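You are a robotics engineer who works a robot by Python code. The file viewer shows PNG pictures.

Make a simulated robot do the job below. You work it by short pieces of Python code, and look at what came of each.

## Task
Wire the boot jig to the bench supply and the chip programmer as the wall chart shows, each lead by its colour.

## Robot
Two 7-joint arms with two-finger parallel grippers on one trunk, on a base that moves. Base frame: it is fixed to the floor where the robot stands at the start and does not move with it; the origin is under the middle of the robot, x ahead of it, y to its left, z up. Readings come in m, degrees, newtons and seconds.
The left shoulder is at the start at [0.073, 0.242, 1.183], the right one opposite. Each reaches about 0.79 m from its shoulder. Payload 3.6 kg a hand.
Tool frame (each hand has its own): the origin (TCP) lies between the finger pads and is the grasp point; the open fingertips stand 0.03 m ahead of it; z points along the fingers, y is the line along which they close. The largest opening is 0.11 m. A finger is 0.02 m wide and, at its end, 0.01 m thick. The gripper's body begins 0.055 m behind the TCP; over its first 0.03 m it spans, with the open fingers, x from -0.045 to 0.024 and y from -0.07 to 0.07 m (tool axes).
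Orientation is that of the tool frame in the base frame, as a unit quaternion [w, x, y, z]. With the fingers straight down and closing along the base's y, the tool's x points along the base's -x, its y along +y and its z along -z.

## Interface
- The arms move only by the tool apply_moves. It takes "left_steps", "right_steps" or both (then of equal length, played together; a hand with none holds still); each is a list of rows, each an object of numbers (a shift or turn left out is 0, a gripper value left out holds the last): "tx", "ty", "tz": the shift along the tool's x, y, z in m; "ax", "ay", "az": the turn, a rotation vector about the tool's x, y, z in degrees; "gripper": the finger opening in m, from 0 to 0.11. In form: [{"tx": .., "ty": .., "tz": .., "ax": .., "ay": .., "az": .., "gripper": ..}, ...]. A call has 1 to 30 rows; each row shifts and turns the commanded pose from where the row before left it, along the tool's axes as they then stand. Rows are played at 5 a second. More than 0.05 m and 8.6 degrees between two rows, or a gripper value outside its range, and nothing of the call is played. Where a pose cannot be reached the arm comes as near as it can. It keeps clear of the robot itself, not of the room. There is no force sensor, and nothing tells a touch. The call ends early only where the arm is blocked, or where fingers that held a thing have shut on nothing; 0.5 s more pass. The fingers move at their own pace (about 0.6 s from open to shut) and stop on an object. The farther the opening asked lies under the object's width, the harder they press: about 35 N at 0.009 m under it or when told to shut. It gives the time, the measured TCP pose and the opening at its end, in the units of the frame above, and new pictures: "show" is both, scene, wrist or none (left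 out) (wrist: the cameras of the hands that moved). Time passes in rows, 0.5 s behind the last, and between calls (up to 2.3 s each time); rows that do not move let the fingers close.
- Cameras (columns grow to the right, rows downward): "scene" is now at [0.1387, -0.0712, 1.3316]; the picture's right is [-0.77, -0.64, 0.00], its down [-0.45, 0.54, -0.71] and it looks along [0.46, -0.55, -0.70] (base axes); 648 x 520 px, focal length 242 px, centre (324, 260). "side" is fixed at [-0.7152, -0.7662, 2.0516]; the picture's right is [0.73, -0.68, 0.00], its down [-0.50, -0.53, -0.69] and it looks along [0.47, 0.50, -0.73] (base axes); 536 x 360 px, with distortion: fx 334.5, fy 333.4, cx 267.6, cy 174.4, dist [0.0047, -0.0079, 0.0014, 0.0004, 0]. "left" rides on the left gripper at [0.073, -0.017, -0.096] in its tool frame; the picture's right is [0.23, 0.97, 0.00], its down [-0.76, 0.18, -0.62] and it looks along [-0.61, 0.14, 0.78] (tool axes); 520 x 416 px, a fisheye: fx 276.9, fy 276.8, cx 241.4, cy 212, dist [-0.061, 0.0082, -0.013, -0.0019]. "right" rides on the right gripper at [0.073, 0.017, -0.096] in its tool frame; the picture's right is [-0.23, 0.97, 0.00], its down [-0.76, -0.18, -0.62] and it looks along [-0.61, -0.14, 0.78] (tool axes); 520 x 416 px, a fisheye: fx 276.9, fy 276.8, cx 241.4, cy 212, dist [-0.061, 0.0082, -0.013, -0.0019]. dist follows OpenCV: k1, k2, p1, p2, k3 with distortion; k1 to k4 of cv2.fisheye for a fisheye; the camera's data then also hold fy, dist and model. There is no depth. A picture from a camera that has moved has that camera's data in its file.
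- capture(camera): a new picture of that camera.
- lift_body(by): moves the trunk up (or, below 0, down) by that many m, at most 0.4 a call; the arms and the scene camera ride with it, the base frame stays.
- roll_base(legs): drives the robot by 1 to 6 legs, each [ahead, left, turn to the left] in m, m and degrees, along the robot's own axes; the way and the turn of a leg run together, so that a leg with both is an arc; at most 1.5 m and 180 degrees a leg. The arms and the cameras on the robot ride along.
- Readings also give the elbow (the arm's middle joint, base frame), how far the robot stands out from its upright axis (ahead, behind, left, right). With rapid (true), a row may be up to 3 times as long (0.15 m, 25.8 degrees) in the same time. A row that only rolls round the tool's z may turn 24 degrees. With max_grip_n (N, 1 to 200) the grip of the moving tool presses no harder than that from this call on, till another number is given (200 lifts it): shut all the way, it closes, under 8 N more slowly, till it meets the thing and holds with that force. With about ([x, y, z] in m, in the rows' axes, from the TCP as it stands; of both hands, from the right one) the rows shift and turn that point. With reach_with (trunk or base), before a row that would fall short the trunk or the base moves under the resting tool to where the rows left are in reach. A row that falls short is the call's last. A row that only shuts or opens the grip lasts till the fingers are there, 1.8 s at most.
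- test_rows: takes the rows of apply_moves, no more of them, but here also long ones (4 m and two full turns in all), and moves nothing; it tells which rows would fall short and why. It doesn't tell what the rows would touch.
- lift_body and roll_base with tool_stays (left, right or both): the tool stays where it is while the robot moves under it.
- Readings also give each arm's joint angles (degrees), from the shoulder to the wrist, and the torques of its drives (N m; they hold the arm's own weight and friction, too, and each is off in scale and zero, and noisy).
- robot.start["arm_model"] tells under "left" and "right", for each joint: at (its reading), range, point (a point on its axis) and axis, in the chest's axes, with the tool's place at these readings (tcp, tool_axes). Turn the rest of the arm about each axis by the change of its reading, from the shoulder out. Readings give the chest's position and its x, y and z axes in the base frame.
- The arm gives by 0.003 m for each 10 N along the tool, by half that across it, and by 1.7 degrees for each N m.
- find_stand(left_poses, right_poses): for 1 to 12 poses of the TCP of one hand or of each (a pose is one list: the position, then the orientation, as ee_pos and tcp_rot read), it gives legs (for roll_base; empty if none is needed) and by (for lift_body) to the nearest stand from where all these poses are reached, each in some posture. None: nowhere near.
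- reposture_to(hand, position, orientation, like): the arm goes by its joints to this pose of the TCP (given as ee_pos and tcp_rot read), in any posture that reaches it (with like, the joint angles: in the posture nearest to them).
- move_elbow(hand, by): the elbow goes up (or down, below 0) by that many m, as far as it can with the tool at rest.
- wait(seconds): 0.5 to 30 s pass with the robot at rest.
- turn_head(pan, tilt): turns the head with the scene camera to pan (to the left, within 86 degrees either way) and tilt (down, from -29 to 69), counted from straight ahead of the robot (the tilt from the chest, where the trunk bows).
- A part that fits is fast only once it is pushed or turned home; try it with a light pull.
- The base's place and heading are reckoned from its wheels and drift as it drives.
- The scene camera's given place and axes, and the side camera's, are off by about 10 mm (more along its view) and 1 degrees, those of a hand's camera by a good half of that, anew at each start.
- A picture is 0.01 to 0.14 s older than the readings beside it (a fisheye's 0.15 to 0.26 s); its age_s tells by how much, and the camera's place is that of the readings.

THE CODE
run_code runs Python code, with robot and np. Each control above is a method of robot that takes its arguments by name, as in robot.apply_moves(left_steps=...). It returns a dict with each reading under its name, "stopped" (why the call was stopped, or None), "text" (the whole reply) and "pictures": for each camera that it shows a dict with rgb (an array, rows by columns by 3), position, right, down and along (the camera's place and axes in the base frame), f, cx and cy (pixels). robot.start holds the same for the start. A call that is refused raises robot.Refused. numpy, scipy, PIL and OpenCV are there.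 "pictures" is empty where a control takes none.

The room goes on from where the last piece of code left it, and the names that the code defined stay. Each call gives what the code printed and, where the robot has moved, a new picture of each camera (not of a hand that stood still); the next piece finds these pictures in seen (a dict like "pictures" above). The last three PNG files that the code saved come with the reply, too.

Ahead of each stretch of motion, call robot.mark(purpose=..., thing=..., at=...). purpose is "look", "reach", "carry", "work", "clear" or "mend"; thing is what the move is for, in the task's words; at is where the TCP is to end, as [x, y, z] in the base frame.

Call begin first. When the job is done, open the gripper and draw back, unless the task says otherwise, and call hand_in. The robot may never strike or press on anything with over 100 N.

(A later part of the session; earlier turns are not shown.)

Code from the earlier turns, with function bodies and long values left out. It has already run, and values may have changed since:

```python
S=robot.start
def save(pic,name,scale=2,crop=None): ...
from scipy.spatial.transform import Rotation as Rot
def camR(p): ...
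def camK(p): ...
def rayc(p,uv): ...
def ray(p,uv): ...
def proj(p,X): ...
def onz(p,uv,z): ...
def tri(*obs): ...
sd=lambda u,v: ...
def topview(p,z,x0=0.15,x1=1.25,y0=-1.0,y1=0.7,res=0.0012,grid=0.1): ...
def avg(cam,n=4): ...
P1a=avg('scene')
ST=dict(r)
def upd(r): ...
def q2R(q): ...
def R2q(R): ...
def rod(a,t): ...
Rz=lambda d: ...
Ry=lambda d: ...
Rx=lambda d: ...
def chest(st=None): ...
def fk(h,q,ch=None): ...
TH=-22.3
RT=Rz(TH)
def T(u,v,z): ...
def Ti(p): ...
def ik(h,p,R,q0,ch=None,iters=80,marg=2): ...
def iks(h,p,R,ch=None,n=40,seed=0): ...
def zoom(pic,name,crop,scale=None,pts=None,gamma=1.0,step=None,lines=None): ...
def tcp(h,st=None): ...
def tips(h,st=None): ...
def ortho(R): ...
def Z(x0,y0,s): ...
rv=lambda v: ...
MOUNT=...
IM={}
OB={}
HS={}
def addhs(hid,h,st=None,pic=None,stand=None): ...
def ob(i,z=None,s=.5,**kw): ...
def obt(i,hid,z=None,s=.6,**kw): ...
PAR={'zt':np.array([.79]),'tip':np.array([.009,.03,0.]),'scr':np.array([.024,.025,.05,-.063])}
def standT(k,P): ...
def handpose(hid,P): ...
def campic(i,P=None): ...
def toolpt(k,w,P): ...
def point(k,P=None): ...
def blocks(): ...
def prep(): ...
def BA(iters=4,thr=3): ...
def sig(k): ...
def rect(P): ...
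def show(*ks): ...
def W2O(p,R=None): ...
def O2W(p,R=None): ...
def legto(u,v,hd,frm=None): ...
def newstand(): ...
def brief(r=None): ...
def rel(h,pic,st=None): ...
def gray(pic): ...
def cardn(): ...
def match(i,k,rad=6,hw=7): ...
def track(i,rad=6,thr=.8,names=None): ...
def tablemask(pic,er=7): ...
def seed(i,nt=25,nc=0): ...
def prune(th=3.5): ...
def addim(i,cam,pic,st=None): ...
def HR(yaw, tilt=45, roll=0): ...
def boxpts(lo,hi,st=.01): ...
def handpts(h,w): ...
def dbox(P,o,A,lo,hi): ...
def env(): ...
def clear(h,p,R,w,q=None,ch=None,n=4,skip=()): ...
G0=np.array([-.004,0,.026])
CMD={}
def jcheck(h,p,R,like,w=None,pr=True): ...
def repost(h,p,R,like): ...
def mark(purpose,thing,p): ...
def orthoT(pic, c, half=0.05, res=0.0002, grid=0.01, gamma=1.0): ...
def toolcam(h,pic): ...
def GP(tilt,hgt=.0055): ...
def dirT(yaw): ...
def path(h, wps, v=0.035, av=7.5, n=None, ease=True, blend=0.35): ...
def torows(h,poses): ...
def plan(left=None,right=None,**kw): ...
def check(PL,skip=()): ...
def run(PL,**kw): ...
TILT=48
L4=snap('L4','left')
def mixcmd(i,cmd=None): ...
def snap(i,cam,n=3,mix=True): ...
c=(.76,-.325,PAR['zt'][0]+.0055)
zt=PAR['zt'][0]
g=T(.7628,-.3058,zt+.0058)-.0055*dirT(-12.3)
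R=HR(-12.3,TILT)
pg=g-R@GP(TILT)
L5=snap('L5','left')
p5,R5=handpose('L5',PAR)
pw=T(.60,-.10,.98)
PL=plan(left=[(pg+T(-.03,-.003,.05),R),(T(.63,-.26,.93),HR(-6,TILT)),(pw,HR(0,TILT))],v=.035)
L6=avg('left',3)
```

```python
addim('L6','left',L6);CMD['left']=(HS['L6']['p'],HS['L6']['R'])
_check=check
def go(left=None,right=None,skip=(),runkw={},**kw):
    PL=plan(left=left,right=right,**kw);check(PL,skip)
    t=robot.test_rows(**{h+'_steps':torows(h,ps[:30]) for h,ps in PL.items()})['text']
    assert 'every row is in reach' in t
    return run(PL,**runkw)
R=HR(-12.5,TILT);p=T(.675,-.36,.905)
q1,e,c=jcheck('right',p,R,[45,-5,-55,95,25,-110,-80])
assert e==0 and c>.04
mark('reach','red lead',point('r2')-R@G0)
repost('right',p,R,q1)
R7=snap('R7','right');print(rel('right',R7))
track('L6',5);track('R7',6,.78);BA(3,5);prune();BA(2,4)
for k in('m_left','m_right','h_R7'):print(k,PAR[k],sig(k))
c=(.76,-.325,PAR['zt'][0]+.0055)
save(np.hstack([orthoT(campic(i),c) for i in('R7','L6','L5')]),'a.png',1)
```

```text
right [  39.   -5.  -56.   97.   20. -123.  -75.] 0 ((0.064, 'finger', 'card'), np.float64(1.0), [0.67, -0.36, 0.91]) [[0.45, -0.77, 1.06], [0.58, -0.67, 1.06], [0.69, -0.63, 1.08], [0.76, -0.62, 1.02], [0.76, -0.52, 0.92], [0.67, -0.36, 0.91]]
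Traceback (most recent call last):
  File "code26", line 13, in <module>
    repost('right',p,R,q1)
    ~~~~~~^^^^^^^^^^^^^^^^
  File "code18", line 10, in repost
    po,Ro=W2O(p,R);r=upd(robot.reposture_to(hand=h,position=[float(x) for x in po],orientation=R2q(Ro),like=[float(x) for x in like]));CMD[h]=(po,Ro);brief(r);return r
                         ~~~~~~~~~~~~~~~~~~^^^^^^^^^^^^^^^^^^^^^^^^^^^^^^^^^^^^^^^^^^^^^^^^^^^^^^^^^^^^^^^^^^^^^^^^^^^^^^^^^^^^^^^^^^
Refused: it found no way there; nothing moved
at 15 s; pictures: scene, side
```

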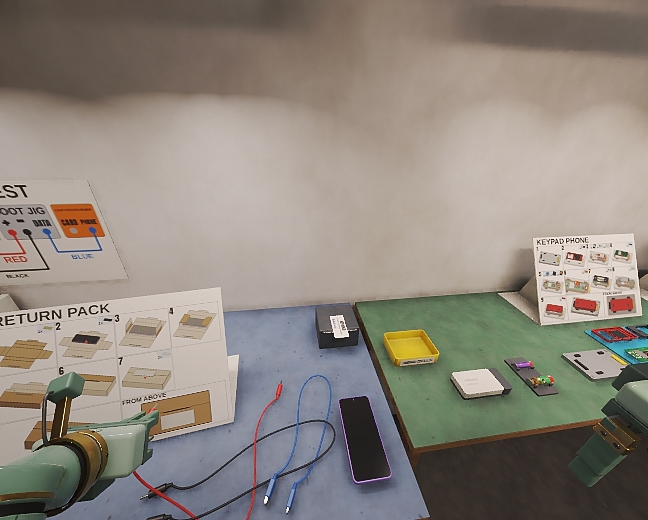

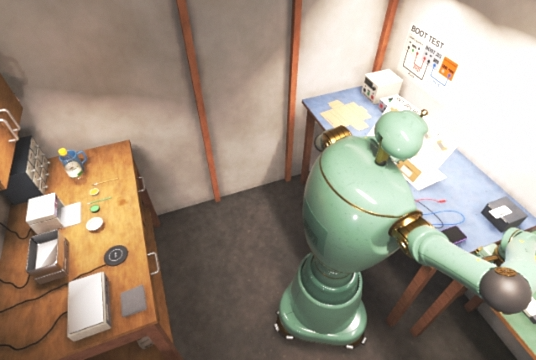

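```python
R=HR(-12.5,TILT);p=T(.70,-.43,.915)
q1,e,c=jcheck('right',p,R,[55,15,-70,100,35,-100,-75])
assert e==0 and c>.04
repost('right',p,R,q1)
R7=snap('R7','right');print(rel('right',R7))
track('L6',5);track('R7',6,.78);BA(3,5);prune();BA(2,4)
for k in('m_left','m_right','h_R7'):print(k,PAR[k],sig(k))
c=(.76,-.325,PAR['zt'][0]+.0055)
save(np.hstack([orthoT(campic(i),c) for i in('R7','L6','L5')]),'a.png',1)
```

```text
right [  51.   12.  -63.  104.   40. -125.  -64.] 0 ((0.089, 'finger', 'table'), np.float64(0.95), [0.72, -0.46, 0.92]) [[0.45, -0.77, 1.06], [0.57, -0.67, 1.07], [0.68, -0.65, 1.1], [0.76, -0.64, 1.05], [0.76, -0.56, 0.95], [0.7, -0.43, 0.91]]
t 19.7 base [0.0099, -0.412, -21.7] chest [0.0608, -0.4381, 1.1861] out [0.573, 0.304, 0.533, 0.339]
left [0.5101, -0.3603, 0.9689] uvz [ 0.6097 -0.1398  0.9689] w 0.0102 q [22.3, 46.4, -26.2, 143.8, 52.4, -108.1, -96.9] tau [7.47, 5.77, 3.81, 4.36, -0.49, 0.18, 0.16] elb [0.32 0.08 0.97]
right [0.4847, -0.6632, 0.9141] uvz [ 0.7004 -0.43    0.9141] w 0.1099 q [49.8, 11.1, -62.0, 104.5, 39.5, -125.1, -65.3] tau [10.05, -2.87, 5.75, 5.51, -0.59, -0.36, -0.05] elb [ 0.46 -0.65  0.96]
(array([ 0.0715,  0.0161, -0.0956]), array([-0.0312, -0.037 ,  0.0572]))
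L6 tracked 24 median shift [ 0.1487 -1.4328]
R7 tracked 23 median shift [-0.2356  0.8765]
chi2 751.1 obs 571 zt 0.7971 +- 0.0009
  res ('L6', 'S14') [-0.4  8.2]
  res ('R7', 'S19') [-11.8   0.6]
  res ('R7', 'S20') [ 2.4 -7.2]
pruned 3
chi2 483.0 obs 568 zt 0.7971 +- 0.0009
m_left [-0.0034 -0.0009  0.0006 -0.0138 -0.0012 -0.0095] [0.0002 0.0003 0.0007 0.0012 0.001  0.0012]
m_right [ 0.0042  0.0006  0.007   0.003  -0.0006  0.0064] [0.0002 0.0003 0.0007 0.0016 0.0013 0.0012]
h_R7 [ 0.     -0.0002  0.0002 -0.0009  0.0021 -0.0009] [0.0004 0.0005 0.0005 0.0015 0.0017 0.0015]
at 20 s; pictures: scene, right, side, a.png
```

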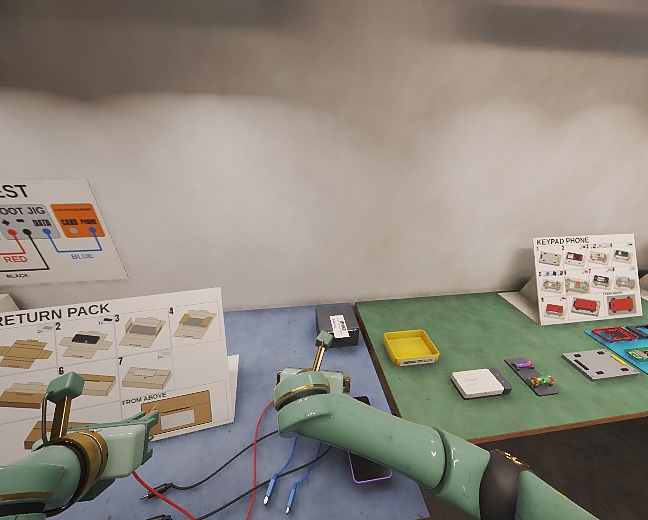

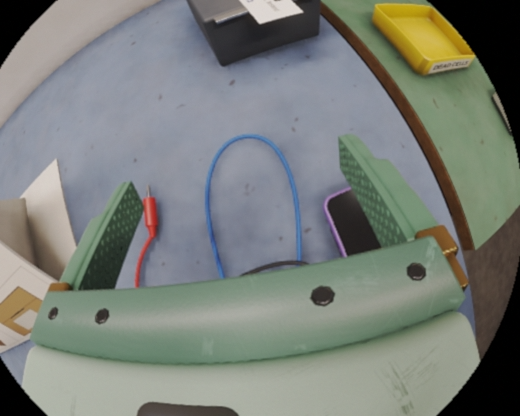

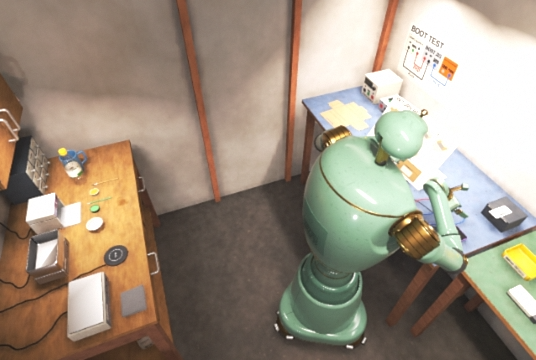

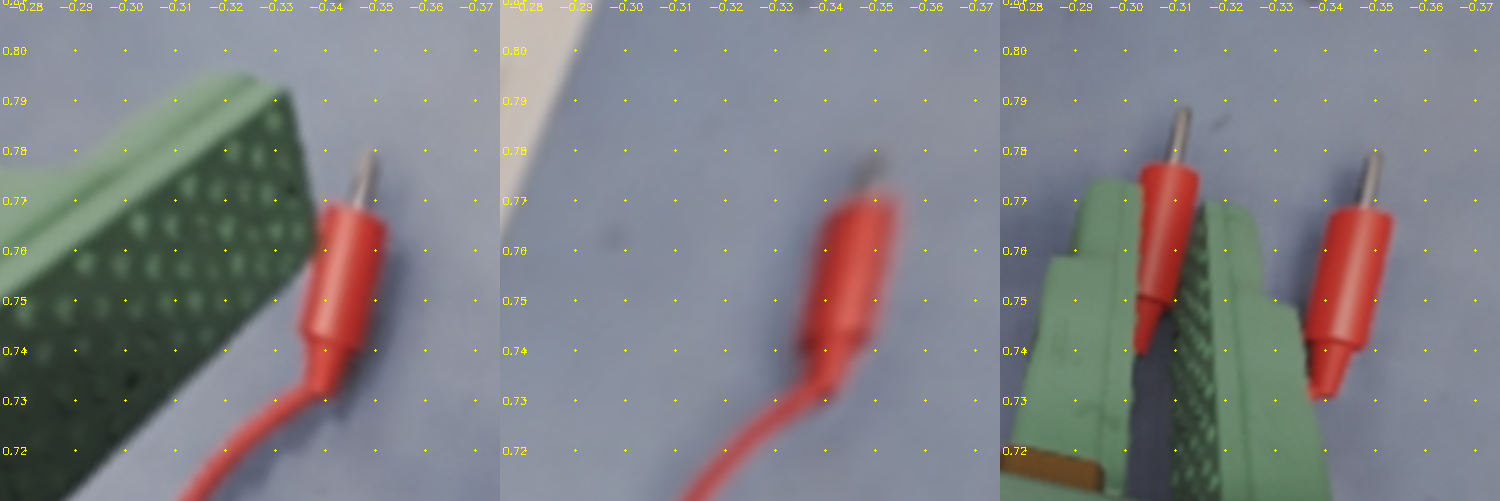

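```python
zt=PAR['zt'][0]
g=T(.7547,-.3443,zt+.0055+.0012)-.006*dirT(-12.3)
R=HR(-12.3,TILT);pg=g-R@GP(TILT)
PL=plan(right=[(pg+[0,0,.035]-.012*dirT(-12.3),R,.028),(pg+[0,0,.006],R,.028)],v=.025)
PL['right']+=[(*W2O(pg+[0,0,.002],R),None),(*W2O(pg,R),None),(*W2O(pg,R),None),(*W2O(pg,R),0.0)]
def safe(PL,skip=(),**kw):
    check(PL,skip)
    t=robot.test_rows(**{h+'_steps':torows(h,ps[:30]) for h,ps in PL.items()})['text']
    assert 'every row is in reach' in t
    return run(PL,**kw)
safe(PL)
R8=snap('R8','right',mix=False);print(rel('right',R8))
track('R8',6,.78);BA(3,5);prune();BA(2,4)
p5,R5=handpose('R8',PAR);print('low corner over bench',(p5+R5@[-.01,0,.03])[2]-PAR['zt'][0],PAR['h_R8'])
zoom(R8,'b.png',(160,100,300,220),8)
```

```text
right 11 rows; q [  56.   -4.  -76.   70.   28. -100.  -64.] err 0 [((0.001, 8), ('finger', 'table')), ((0.032, 8), ('body', 'table')), ((0.035, 8), ('body', 'card')), ((0.038, 8), ('body', 'foot')), ((0.061, 6), ('finger', 'card'))]
every row is in reach
t 22.3 base [0.0099, -0.412, -21.7] chest [0.0606, -0.438, 1.1858] out [0.596, 0.304, 0.533, 0.299]
left [0.5096, -0.3601, 0.9689] uvz [ 0.6087 -0.1401  0.9689] w 0.0102 q [22.2, 46.4, -26.2, 143.7, 52.3, -108.1, -96.9] tau [7.7, 5.11, 4.2, 4.29, -0.39, 0.06, 0.2] elb [0.32 0.08 0.97]
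right [0.5505, -0.5896, 0.8283] uvz [ 0.7331 -0.3372  0.8283] w 0.011 q [55.5, -4.5, -75.3, 70.1, 26.6, -100.3, -64.3] tau [6.56, -3.25, 2.76, 2.15, 0.68, 0.62, 0.0] elb [ 0.47 -0.57  0.97]
right err uvz mm [-0.5  2.4  2.5] deg [0.08 0.54 0.04]
(array([ 0.0712,  0.0155, -0.0948]), array([-0.1321, -0.0576, -0.0274]))
R8 tracked 13 median shift [-1.4387 -0.1465]
chi2 547.3 obs 581 zt 0.7974 +- 0.0008
  res ('R8', 'S20') [ 2.3 -5.3]
pruned 2
chi2 491.1 obs 579 zt 0.7974 +- 0.0008
low corner over bench 0.0017440030713339327 [-0.0004 -0.001  -0.0007  0.     -0.0002 -0.0026]
at 22 s; pictures: scene, right, side, b.png
```

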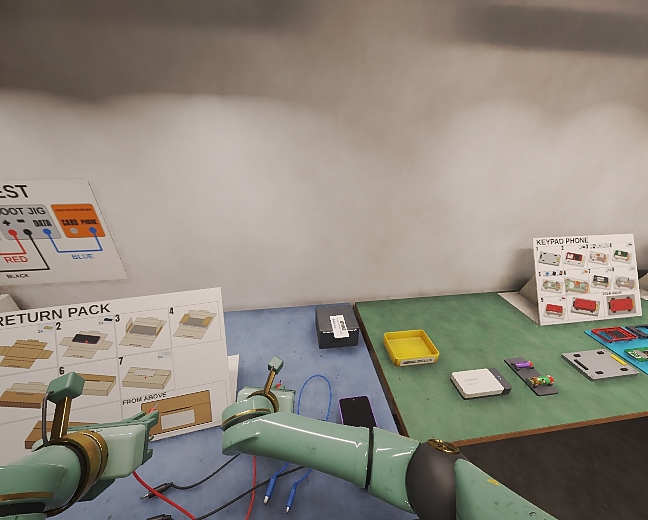

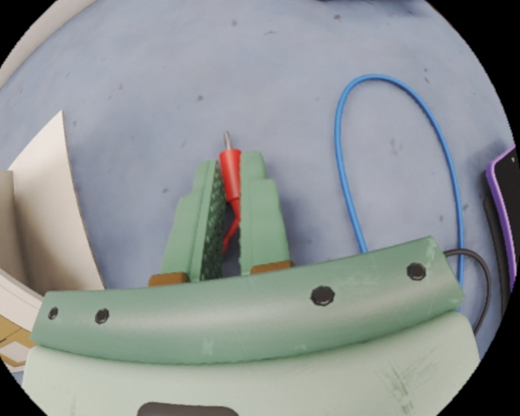

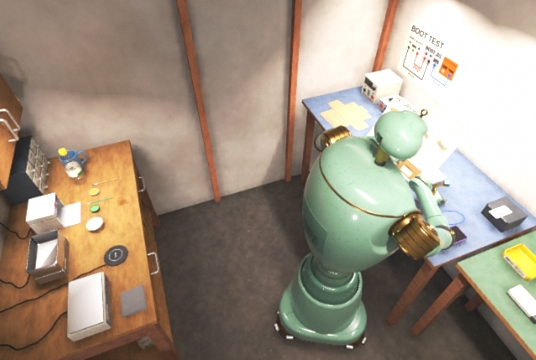

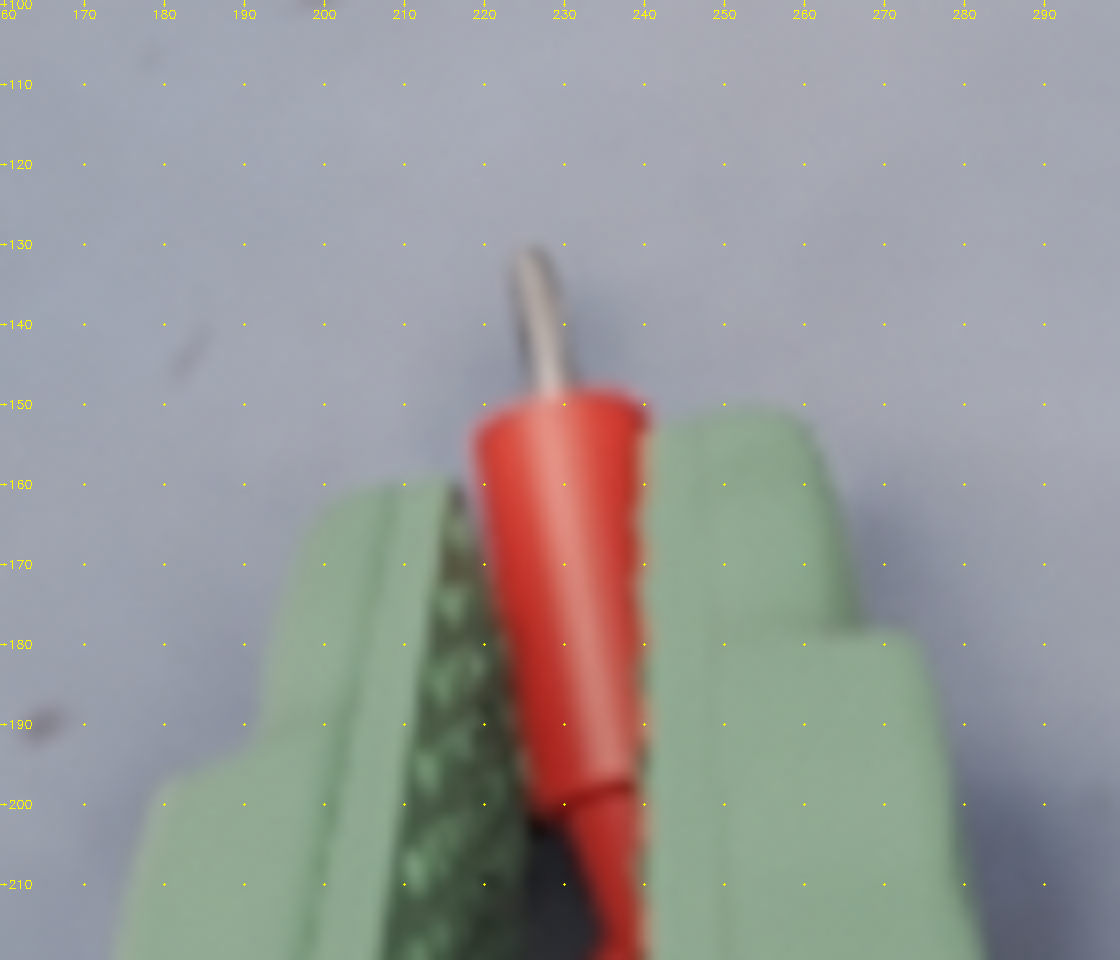

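```python
c1=campic('P1');cs=campic('SD')
for uv in[(237,402),(200,462),(187,503),(178,514),(170,510)]:print(uv,Ti(onz(c1,uv,0)))
SD2=avg('side',3);cs2=dict(cs);cs2['rgb']=SD2['rgb']
zoom(SD2,'a.png',(190,90,340,220),7)
zoom(P1a,'b.png',(120,380,260,520),6,gamma=.6)
C0=(np.array([0.0534,0,1.1855]),np.array(S['chest axes']).T)
def chestat(u,v,hd):
    R=Rz(TH+hd);return W2O(T(u,v,0)+R@C0[0],R@C0[1])
def robpt(u,v,hd,p): return T(u,v,0)+Rz(TH+hd)@np.array(p,float)
for st in[(.20,.25,12),(.22,.28,5),(.21,.22,18)]:
    ch=chestat(*st);print(st)
    for h,v in(('left',.47),('right',.38)):
        R=HR(0,TILT);p=T(.87,v,.84)-R@GP(TILT)
        for like in([45,-5,-20,80,10,-70,-130],[55,0,-60,80,25,-90,-80]):
            q,e=ik(h,*W2O(p,R),like,ch);print('  ',h,q.round(),round(e,3),Ti(fk(h,q,ch)[2][3]).round(2),clear(h,p,R,.011,q,ch,6,skip=[('finger','supply'),('finger','jig'),('finger','table')]))
```

```text
(237, 402) [0.8924 0.7309 0.    ]
(200, 462) [0.5944 0.7406 0.    ]
(187, 503) [0.4593 0.6961 0.    ]
(178, 514) [0.4225 0.7073 0.    ]
(170, 510) [0.4243 0.7476 0.    ]
(0.2, 0.25, 12)
   left [  47.   -1.  -27.   68.   22.  -66. -146.] 0 [0.43 0.53 0.95] [(0.045, 'cam', 'supply'), (0.054, 'body', 'supply'), (0.063, 'body', 'jig'), (0.065, 'upper', 'post'), (0.068, 'body', 'table'), (0.08, 'fore', 'post')]
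   left [  64.   16.  -68.   68.   38.  -59. -117.] 0 [0.46 0.61 1.02] [(-0.018, 'upper', 'post'), (-0.003, 'fore', 'post'), (0.022, 'upper', 'wallL'), (0.037, 'fore', 'wallL'), (0.045, 'cam', 'supply'), (0.054, 'body', 'supply')]
   right [  48.  -20.  -23.   54.  -12.  -74. -111.] 0 [0.5  0.19 0.98] [(0.054, 'body', 'supply'), (0.063, 'body', 'jig'), (0.068, 'body', 'table'), (0.076, 'cam', 'supply'), (0.097, 'wrist', 'supply'), (0.099, 'cam', 'jig')]
   right [ 63.  -5. -63.  54.  23. -82. -85.] 0 [0.56 0.13 1.01] [(0.054, 'body', 'supply'), (0.063, 'body', 'jig'), (0.068, 'body', 'table'), (0.076, 'cam', 'supply'), (0.079, 'fore', 'card'), (0.097, 'wrist', 'supply')]
(0.22, 0.28, 5)
   left [  37.    3.  -21.   84.   20.  -75. -141.] 0 [0.44 0.55 0.92] [(0.045, 'cam', 'supply'), (0.048, 'upper', 'post'), (0.054, 'body', 'supply'), (0.063, 'body', 'jig'), (0.063, 'fore', 'post'), (0.068, 'body', 'table')]
   left [  57.   25.  -63.   84.   35.  -70. -107.] 0 [0.49 0.65 1.  ] [(-0.06, 'upper', 'post'), (-0.045, 'fore', 'post'), (-0.02, 'upper', 'wallL'), (-0.005, 'fore', 'wallL'), (0.045, 'cam', 'supply'), (0.054, 'body', 'supply')]
   right [  46.  -21.  -31.   57.   -9.  -75. -111.] 0 [0.5  0.19 0.97] [(0.054, 'body', 'supply'), (0.063, 'body', 'jig'), (0.068, 'body', 'table'), (0.076, 'cam', 'supply'), (0.097, 'wrist', 'supply'), (0.099, 'cam', 'jig')]
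   right [ 61.  -8. -66.  57.  23. -82. -87.] 0 [0.56 0.14 1.01] [(0.054, 'body', 'supply'), (0.063, 'body', 'jig'), (0.068, 'body', 'table'), (0.076, 'cam', 'supply'), (0.081, 'fore', 'card'), (0.097, 'wrist', 'supply')]
(0.21, 0.22, 18)
   left [  50.   -3.  -30.   62.   25.  -62. -150.] 0 [0.43 0.51 0.97] [(0.045, 'cam', 'supply'), (0.054, 'body', 'supply'), (0.063, 'body', 'jig'), (0.068, 'body', 'table'), (0.081, 'upper', 'post'), (0.086, 'wrist', 'supply')]
   left [  67.   11.  -71.   62.   41.  -53. -123.] 0 [0.45 0.59 1.03] [(0.007, 'upper', 'post'), (0.022, 'fore', 'post'), (0.045, 'cam', 'supply'), (0.047, 'upper', 'wallL'), (0.054, 'body', 'supply'), (0.062, 'fore', 'wallL')]
   right [  46.  -18.  -20.   60.  -14.  -79. -109.] 0 [0.51 0.18 0.97] [(0.054, 'body', 'supply'), (0.063, 'body', 'jig'), (0.068, 'body', 'table'), (0.076, 'cam', 'supply'), (0.097, 'wrist', 'supply'), (0.099, 'cam', 'jig')]
   right [ 60.  -1. -60.  60.  23. -89. -81.] 0 [0.58 0.12 1.  ] [(0.054, 'body', 'supply'), (0.063, 'body', 'jig'), (0.064, 'fore', 'card'), (0.068, 'body', 'table'), (0.076, 'cam', 'supply'), (0.092, 'upper', 'card')]
at 22 s; pictures: a.png, b.png
```

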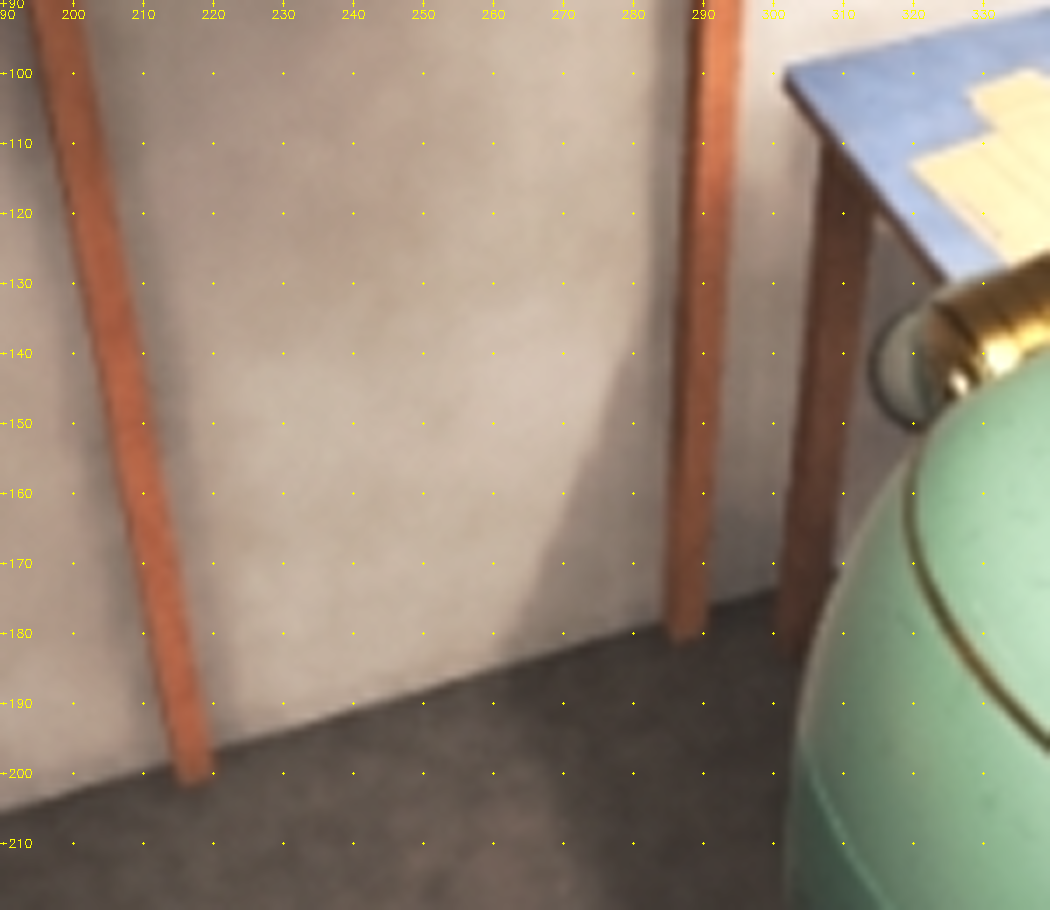

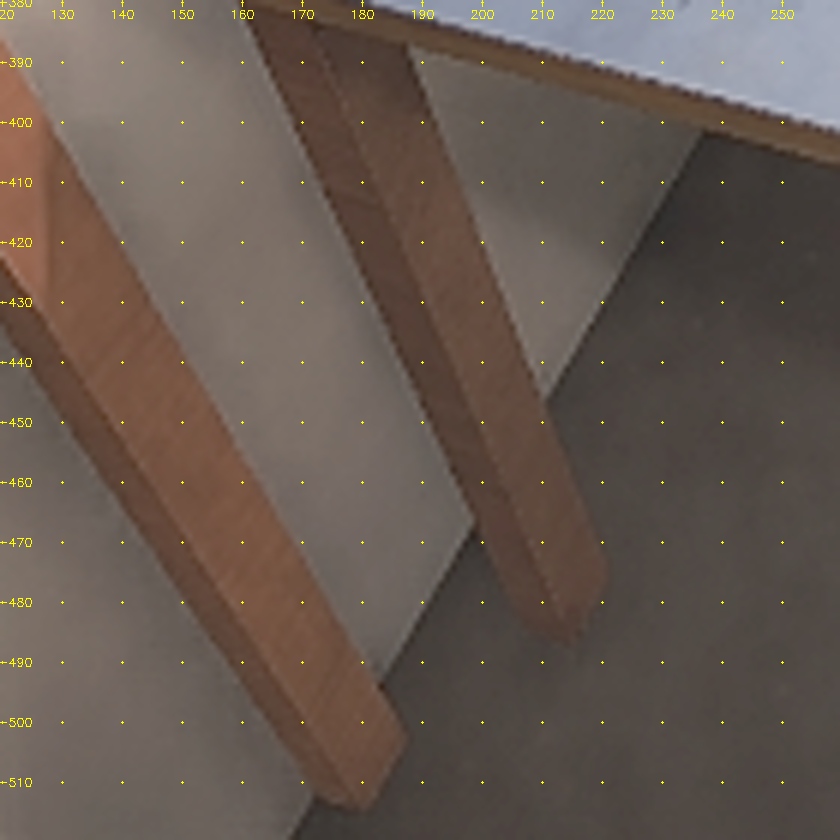

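```python
_env=env
def env():
    E=_env();o=np.zeros(3);E['wallL']=(o,RT,[-2,.73,0],[2,1,3]);E['post']=(o,RT,[.41,.695,0],[.465,1,3]);return E
def base_uv():
    x,y,h=ST['robot x, y, heading'];p,R=O2W([x,y,0],Rz(h));u,v,_=Ti(p);return u,v,np.degrees(np.arctan2(R[1,0],R[0,0]))-TH
b=base_uv();print(b)
pl=robpt(*b,[.54,.13,1.11]);pr=robpt(*b,[.50,-.09,1.11])
mark('carry','red lead',T(.85,.47,.86))
go(left=[(T(.635,-.16,1.02),HR(0,TILT+2)),(pl,HR(-8,TILT+4))],right=[(pg+T(-.025,-.02,.08),R),(pr,HR(0,TILT+4))],v=.04)
```

```text
(np.float64(0.16531354235245196), np.float64(-0.37657315371887834), np.float64(0.4531232907914031))
left 9 rows; q [  59.   21.  -34.  125.   74. -135.  -91.] err 0 [((0.109, 7), ('finger', 'card')), ((0.129, 4), ('upper', 'table')), ((0.144, 4), ('fore', 'table')), ((0.154, 0), ('finger', 'table')), ((0.157, 0), ('finger', 'foot'))]
right 9 rows; q [  70.   18.  -52.  127.   93. -162.  -46.] err 0 [((0.019, 0), ('finger', 'table')), ((0.05, 0), ('body', 'table')), ((0.051, 0), ('body', 'card')), ((0.059, 0), ('body', 'foot')), ((0.078, 0), ('finger', 'card'))]
every row is in reach
t 24.9 base [0.0099, -0.412, -21.7] chest [0.061, -0.4375, 1.1856] out [0.57, 0.304, 0.415, 0.384]
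left [0.5611, -0.4918, 1.106] uvz [ 0.7059 -0.2426  1.106 ] w 0.0102 q [59.1, 21.9, -34.2, 124.9, 73.0, -133.9, -91.0] tau [13.03, 0.42, 4.53, 3.33, -0.48, 0.18, 0.12] elb [ 0.48 -0.04  1.01]
right [0.4408, -0.6797, 1.1084] uvz [ 0.6653 -0.462   1.1084] w 0.0109 q [69.0, 17.2, -51.4, 127.5, 93.0, -163.2, -45.4] tau [10.62, -1.11, 5.93, 1.48, -0.63, -0.82, 0.0] elb [ 0.52 -0.69  1.05]
left err uvz mm [ 1.6 -0.3 -4. ] deg [ 0.01 -0.18  0.15]
right err uvz mm [-0.7  0.6 -1.6] deg [0.17 0.07 0.  ]
at 25 s; pictures: scene, right, left, side
```

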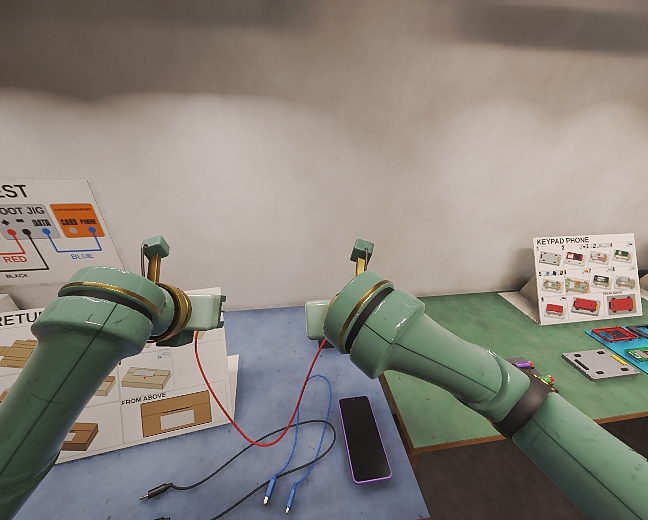

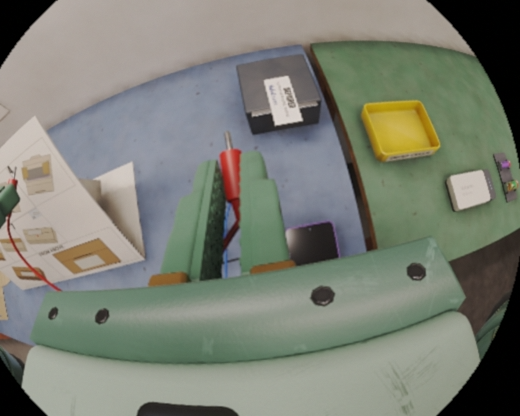

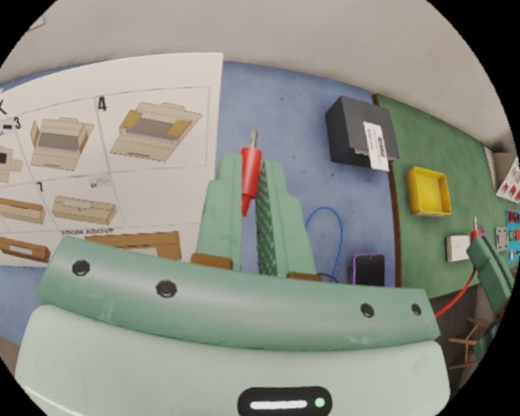

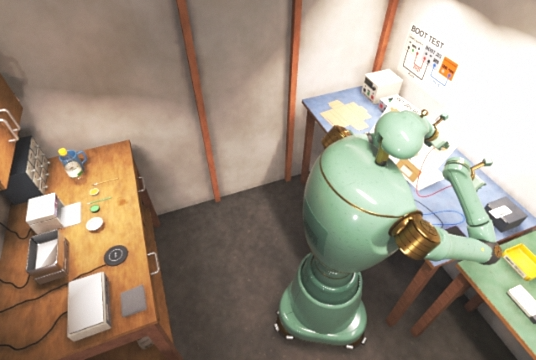

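```python
L9=snap('L9','left',mix=False);R9=snap('R9','right');P9=snap('P9','scene')
print(rel('left',L9),rel('right',R9))
for i in('L9','R9'):track(i,5)
BA(3,8);prune();BA(2,4)
for k in('m_left','m_right','h_L9','h_R9'):print(k,PAR[k],sig(k))
print('left true-cmd',handpose('L9',PAR)[0]-O2W(CMD['left'][0]))
def swivel(h,p,R,q,ch=None,step=6,n=10):
    out=[]
    for sg in(-1,1):
        qq=np.array(q,float);prev=None
        for i in range(n):
            t,Rr,pts,ax=fk(h,qq,ch);J=np.vstack([np.cross(ax,t-pts).T,0.25*ax.T]);nv=np.linalg.svd(J)[2][-1]
            nv*=np.sign(nv[2])*sg if prev is None else np.sign(nv@prev);prev=nv
            qq,e=ik(h,p,R,qq+nv*step,ch)
            if e:break
            out.append((sg*(i+1),qq,fk(h,qq,ch)[2][3]))
    return sorted(out,key=lambda a:a[0])
for i,q,e in swivel('left',*tcp('left'),ST['left_joint angles'],step=8,n=8)[7:]:print(i,q.round(),(Ti(e)-[b[0],b[1],0]).round(3))
print(ST['left_elbow'],fk('left',ST['left_joint angles'])[2][3])
zoom(L9,'a.png',(450,205,510,265),14);zoom(R9,'b.png',(0,150,50,210),14)
```

```text
(array([ 0.0719, -0.0178, -0.094 ]), array([-0.0348,  0.1026, -0.0012])) (array([ 0.0716,  0.0181, -0.0954]), array([-0.0446,  0.0781,  0.0719]))
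L9 tracked 24 median shift [ 0.5447 -0.2661]
R9 tracked 28 median shift [-0.8949 -0.0464]
chi2 827.6 obs 631 zt 0.7975 +- 0.0008
  res ('L9', 'S70') [1.3 9.2]
  res ('R9', 'S20') [ 3.4 -8.2]
pruned 6
chi2 545.4 obs 625 zt 0.7975 +- 0.0008
m_left [-0.0033 -0.0008  0.0003 -0.0139 -0.0018 -0.0094] [0.0002 0.0003 0.0007 0.0011 0.001  0.0011]
m_right [0.0041 0.0006 0.0069 0.0029 0.0007 0.0059] [0.0002 0.0003 0.0007 0.0013 0.0011 0.0011]
h_L9 [ 0.0001  0.0003  0.0001  0.0016 -0.0008  0.0008] [0.0005 0.0004 0.0004 0.0012 0.0015 0.0012]
h_R9 [-0.0001 -0.0004 -0.0006 -0.0016 -0.0004 -0.0013] [0.0005 0.0005 0.0005 0.0013 0.0015 0.0012]
left true-cmd [ 0.002  -0.0006 -0.005 ]
-1 [  62.   26.  -39.  125.   74. -130.  -89.] [0.32  0.357 1.03 ]
1 [  56.   17.  -30.  125.   71. -137.  -94.] [0.314 0.319 0.998]
2 [  54.   13.  -27.  125.   70. -140.  -97.] [0.31  0.297 0.985]
3 [  52.    9.  -23.  125.   67. -143. -101.] [0.305 0.274 0.974]
4 [  50.    4.  -20.  125.   64. -145. -105.] [0.3   0.251 0.966]
5 [  48.   -0.  -17.  125.   61. -145. -109.] [0.295 0.228 0.961]
6 [  47.   -5.  -15.  125.   57. -146. -114.] [0.29  0.207 0.958]
7 [  46.   -8.  -12.  125.   53. -145. -119.] [0.285 0.187 0.956]
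8 [  45.  -12.  -10.  125.   49. -144. -125.] [0.28  0.168 0.957]
[0.4331, -0.2174, 1.0116] [ 0.4322 -0.2165  1.0134]
at 26 s; pictures: a.png, b.png
```

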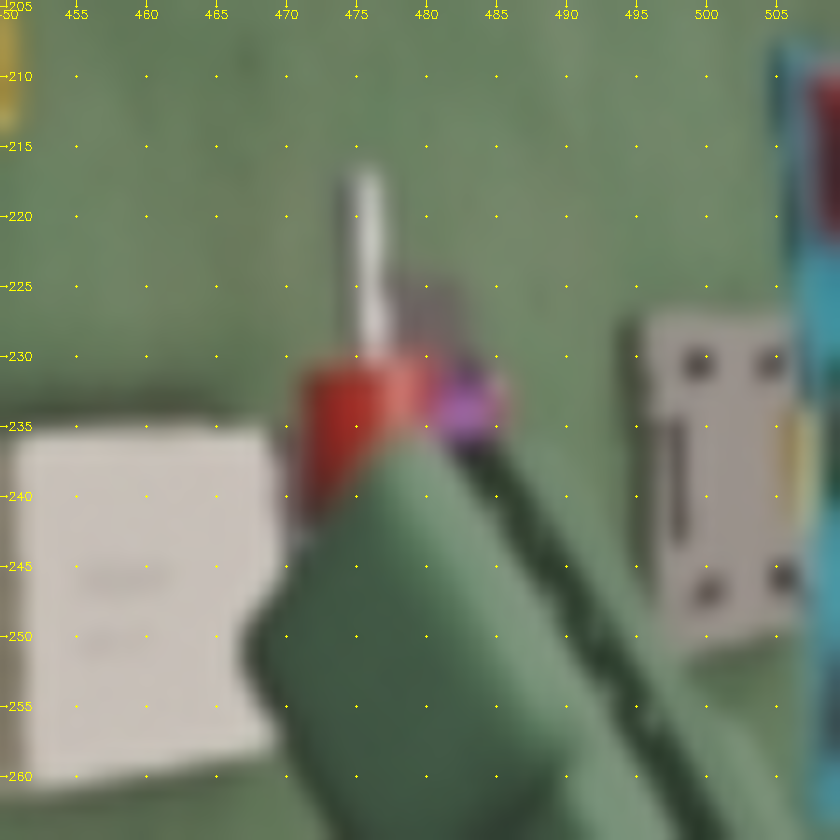

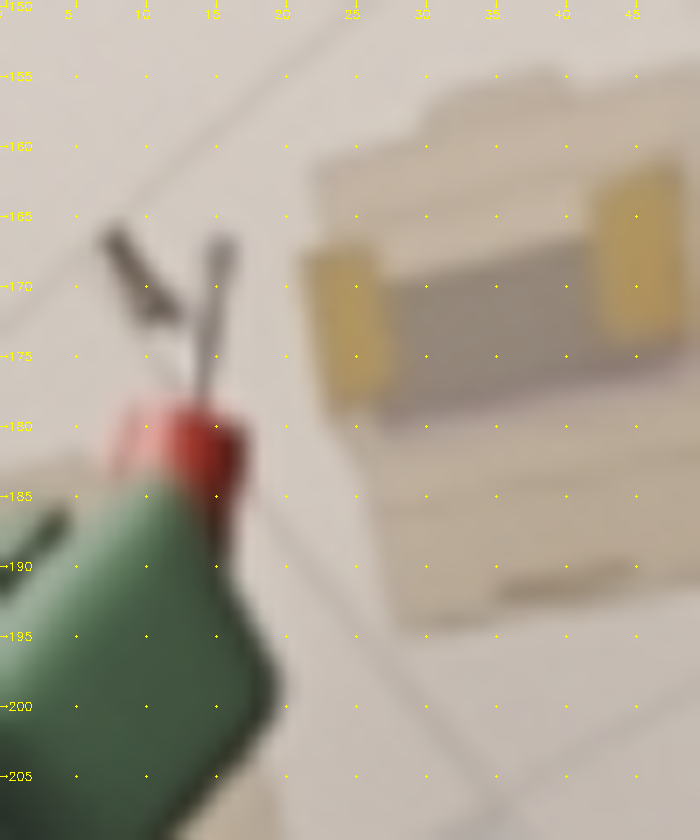

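```python
CMD['left']=(CMD['left'][0]+[.0017,-.0005,-.0045],CMD['left'][1])
def intool(i,uv,z):
    p,R=handpose(i,PAR);return (onz(campic(i),uv,z)-p)@R
uvA=Z(190,100,8)(521,239);uvB=Z(160,100,8)(528,246)
PAR['t_pinA']=intool('L5',uvA,PAR['zt'][0]+.006);PAR['t_pinB']=intool('R8',uvB,PAR['zt'][0]+.006);print(PAR['t_pinA'],PAR['t_pinB'])
obt('L9','L9',None,.4,pinA=uvA);obt('R9','R9',None,.4,pinB=uvB)
obt('L9','R9',Z(450,205,14),.5,pinB=(360,170));obt('R9','L9',Z(0,150,14),.5,pinA=(216,236))
BA(3,4);print(PAR['t_pinA'],PAR['t_pinB'],sig('t_pinA'));print(point('@L5:pinA')[2]-PAR['zt'],point('@R8:pinB')[2]-PAR['zt'])
brief(upd(robot.move_elbow(hand='left',by=-.045)))
assert ST['stands out'][2]<.35
l1,e1=legto(.10,.20,15);l2,e2=legto(.215,.23,15,e1);print(l1,l2)
r=upd(robot.roll_base(legs=[l1,l2]));newstand();brief(r)
```

```text
[ 0.0162 -0.0001  0.0524] [ 0.015  -0.0009  0.0519]
chi2 546.3 obs 629 zt 0.7975 +- 0.0008
[ 0.0165 -0.0002  0.0516] [ 0.0154 -0.0008  0.0507] [0.0005 0.0003 0.001 ]
[0.0068] [0.0071]
t 26.6 base [0.0099, -0.412, -21.7] chest [0.0611, -0.4378, 1.1856] out [0.57, 0.304, 0.335, 0.385]
left [0.561, -0.4921, 1.1061] uvz [ 0.7059 -0.2429  1.1061] w 0.0102 q [51.0, 7.6, -22.2, 124.9, 66.8, -143.5, -101.6] tau [12.88, -0.14, 2.33, 3.79, -0.3, 0.1, 0.2] elb [ 0.47 -0.11  0.97]
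right [0.4409, -0.6817, 1.1083] uvz [ 0.6661 -0.4638  1.1083] w 0.0109 q [69.0, 17.3, -51.5, 127.6, 93.1, -163.3, -45.3] tau [9.92, -1.64, 6.21, 2.15, -0.68, -0.58, -0.04] elb [ 0.52 -0.69  1.05]
[0.012879438390934582, 0.5816231218890389, 14.55175032234937] [0.11884604137631849, -0.0007864153981178446, 0.0]
t 32.1 base [0.2783, 0.1048, -7.2] chest [0.3333, 0.0975, 1.1863] out [0.569, 0.323, 0.336, 0.385]
left [0.83, 0.1702, 1.1057] uvz [0.7053 0.4719 1.1057] w 0.0102 q [51.1, 7.7, -22.4, 124.9, 66.7, -143.5, -101.5] tau [12.13, -0.28, 2.27, 3.45, -0.28, 0.27, 0.21] elb [0.44 0.55 0.97]
right [0.7599, -0.0442, 1.1083] uvz [0.7212 0.2469 1.1083] w 0.0109 q [69.0, 17.3, -51.5, 127.6, 93.0, -163.3, -45.3] tau [9.86, -1.1, 5.96, 1.91, -0.67, -0.7, -0.01] elb [ 0.64 -0.01  1.04]
at 32 s; pictures: scene, right, left, side
```

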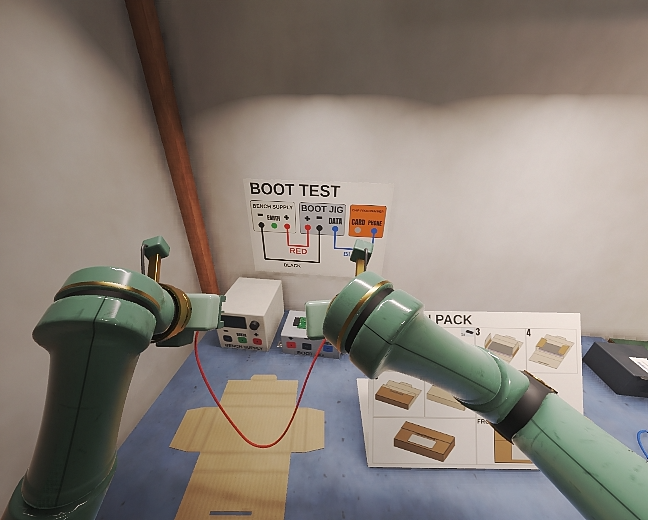

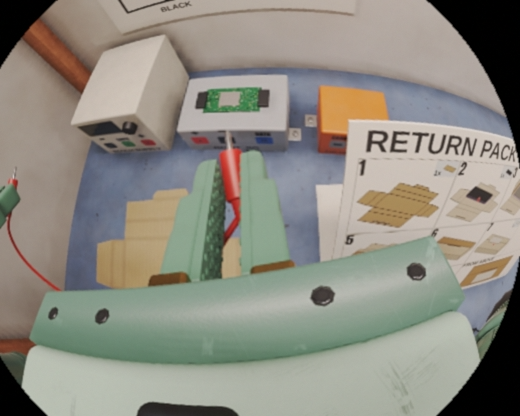

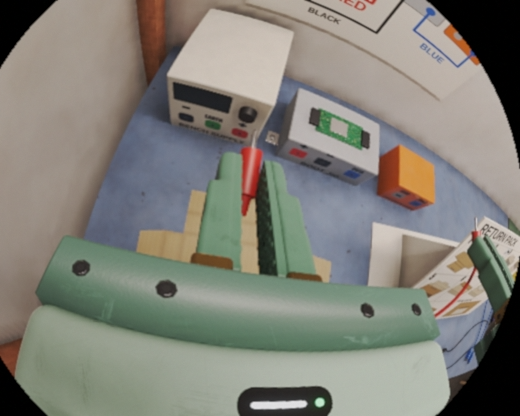

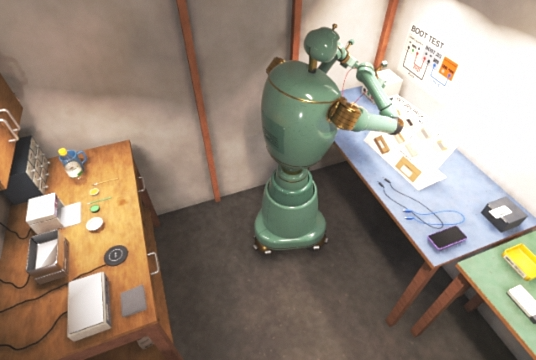

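```python
def rebase(b0):
    # carry the commanded poses along with the base
    x0,y0,h0=b0;x1,y1,h1=ST['robot x, y, heading'];Rd=Rz(h1-h0)
    for h in CMD:
        p,R=CMD[h];CMD[h]=(Rd@(p-[x0,y0,0])+[x1,y1,0],Rd@R)
        print(h,'err uvz mm',(1000*Ti(np.array(ST[h+'_ee_pos'])-CMD[h][0])).round(1),'deg',np.degrees(Rot.from_matrix(CMD[h][1].T@tcp(h)[1]).as_rotvec()).round(2))
rebase([0.0099,-0.412,-21.7])
L10=snap('L10','left',4);R10=snap('R10','right',4);P10=snap('P10','scene',4)
zoom(P10,'a.png',(200,170,410,365),6);zoom(L10,'b.png',(155,60,455,250),5,gamma=.8);zoom(R10,'c.png',(65,70,400,200),5)
```

```text
left err uvz mm [-3.5  3.1  0.2] deg [-0.07 -0.04  0.3 ]
right err uvz mm [-4.1  1.5 -1.7] deg [-0.12  0.21  0.08]
at 32 s; pictures: a.png, b.png, c.png
```

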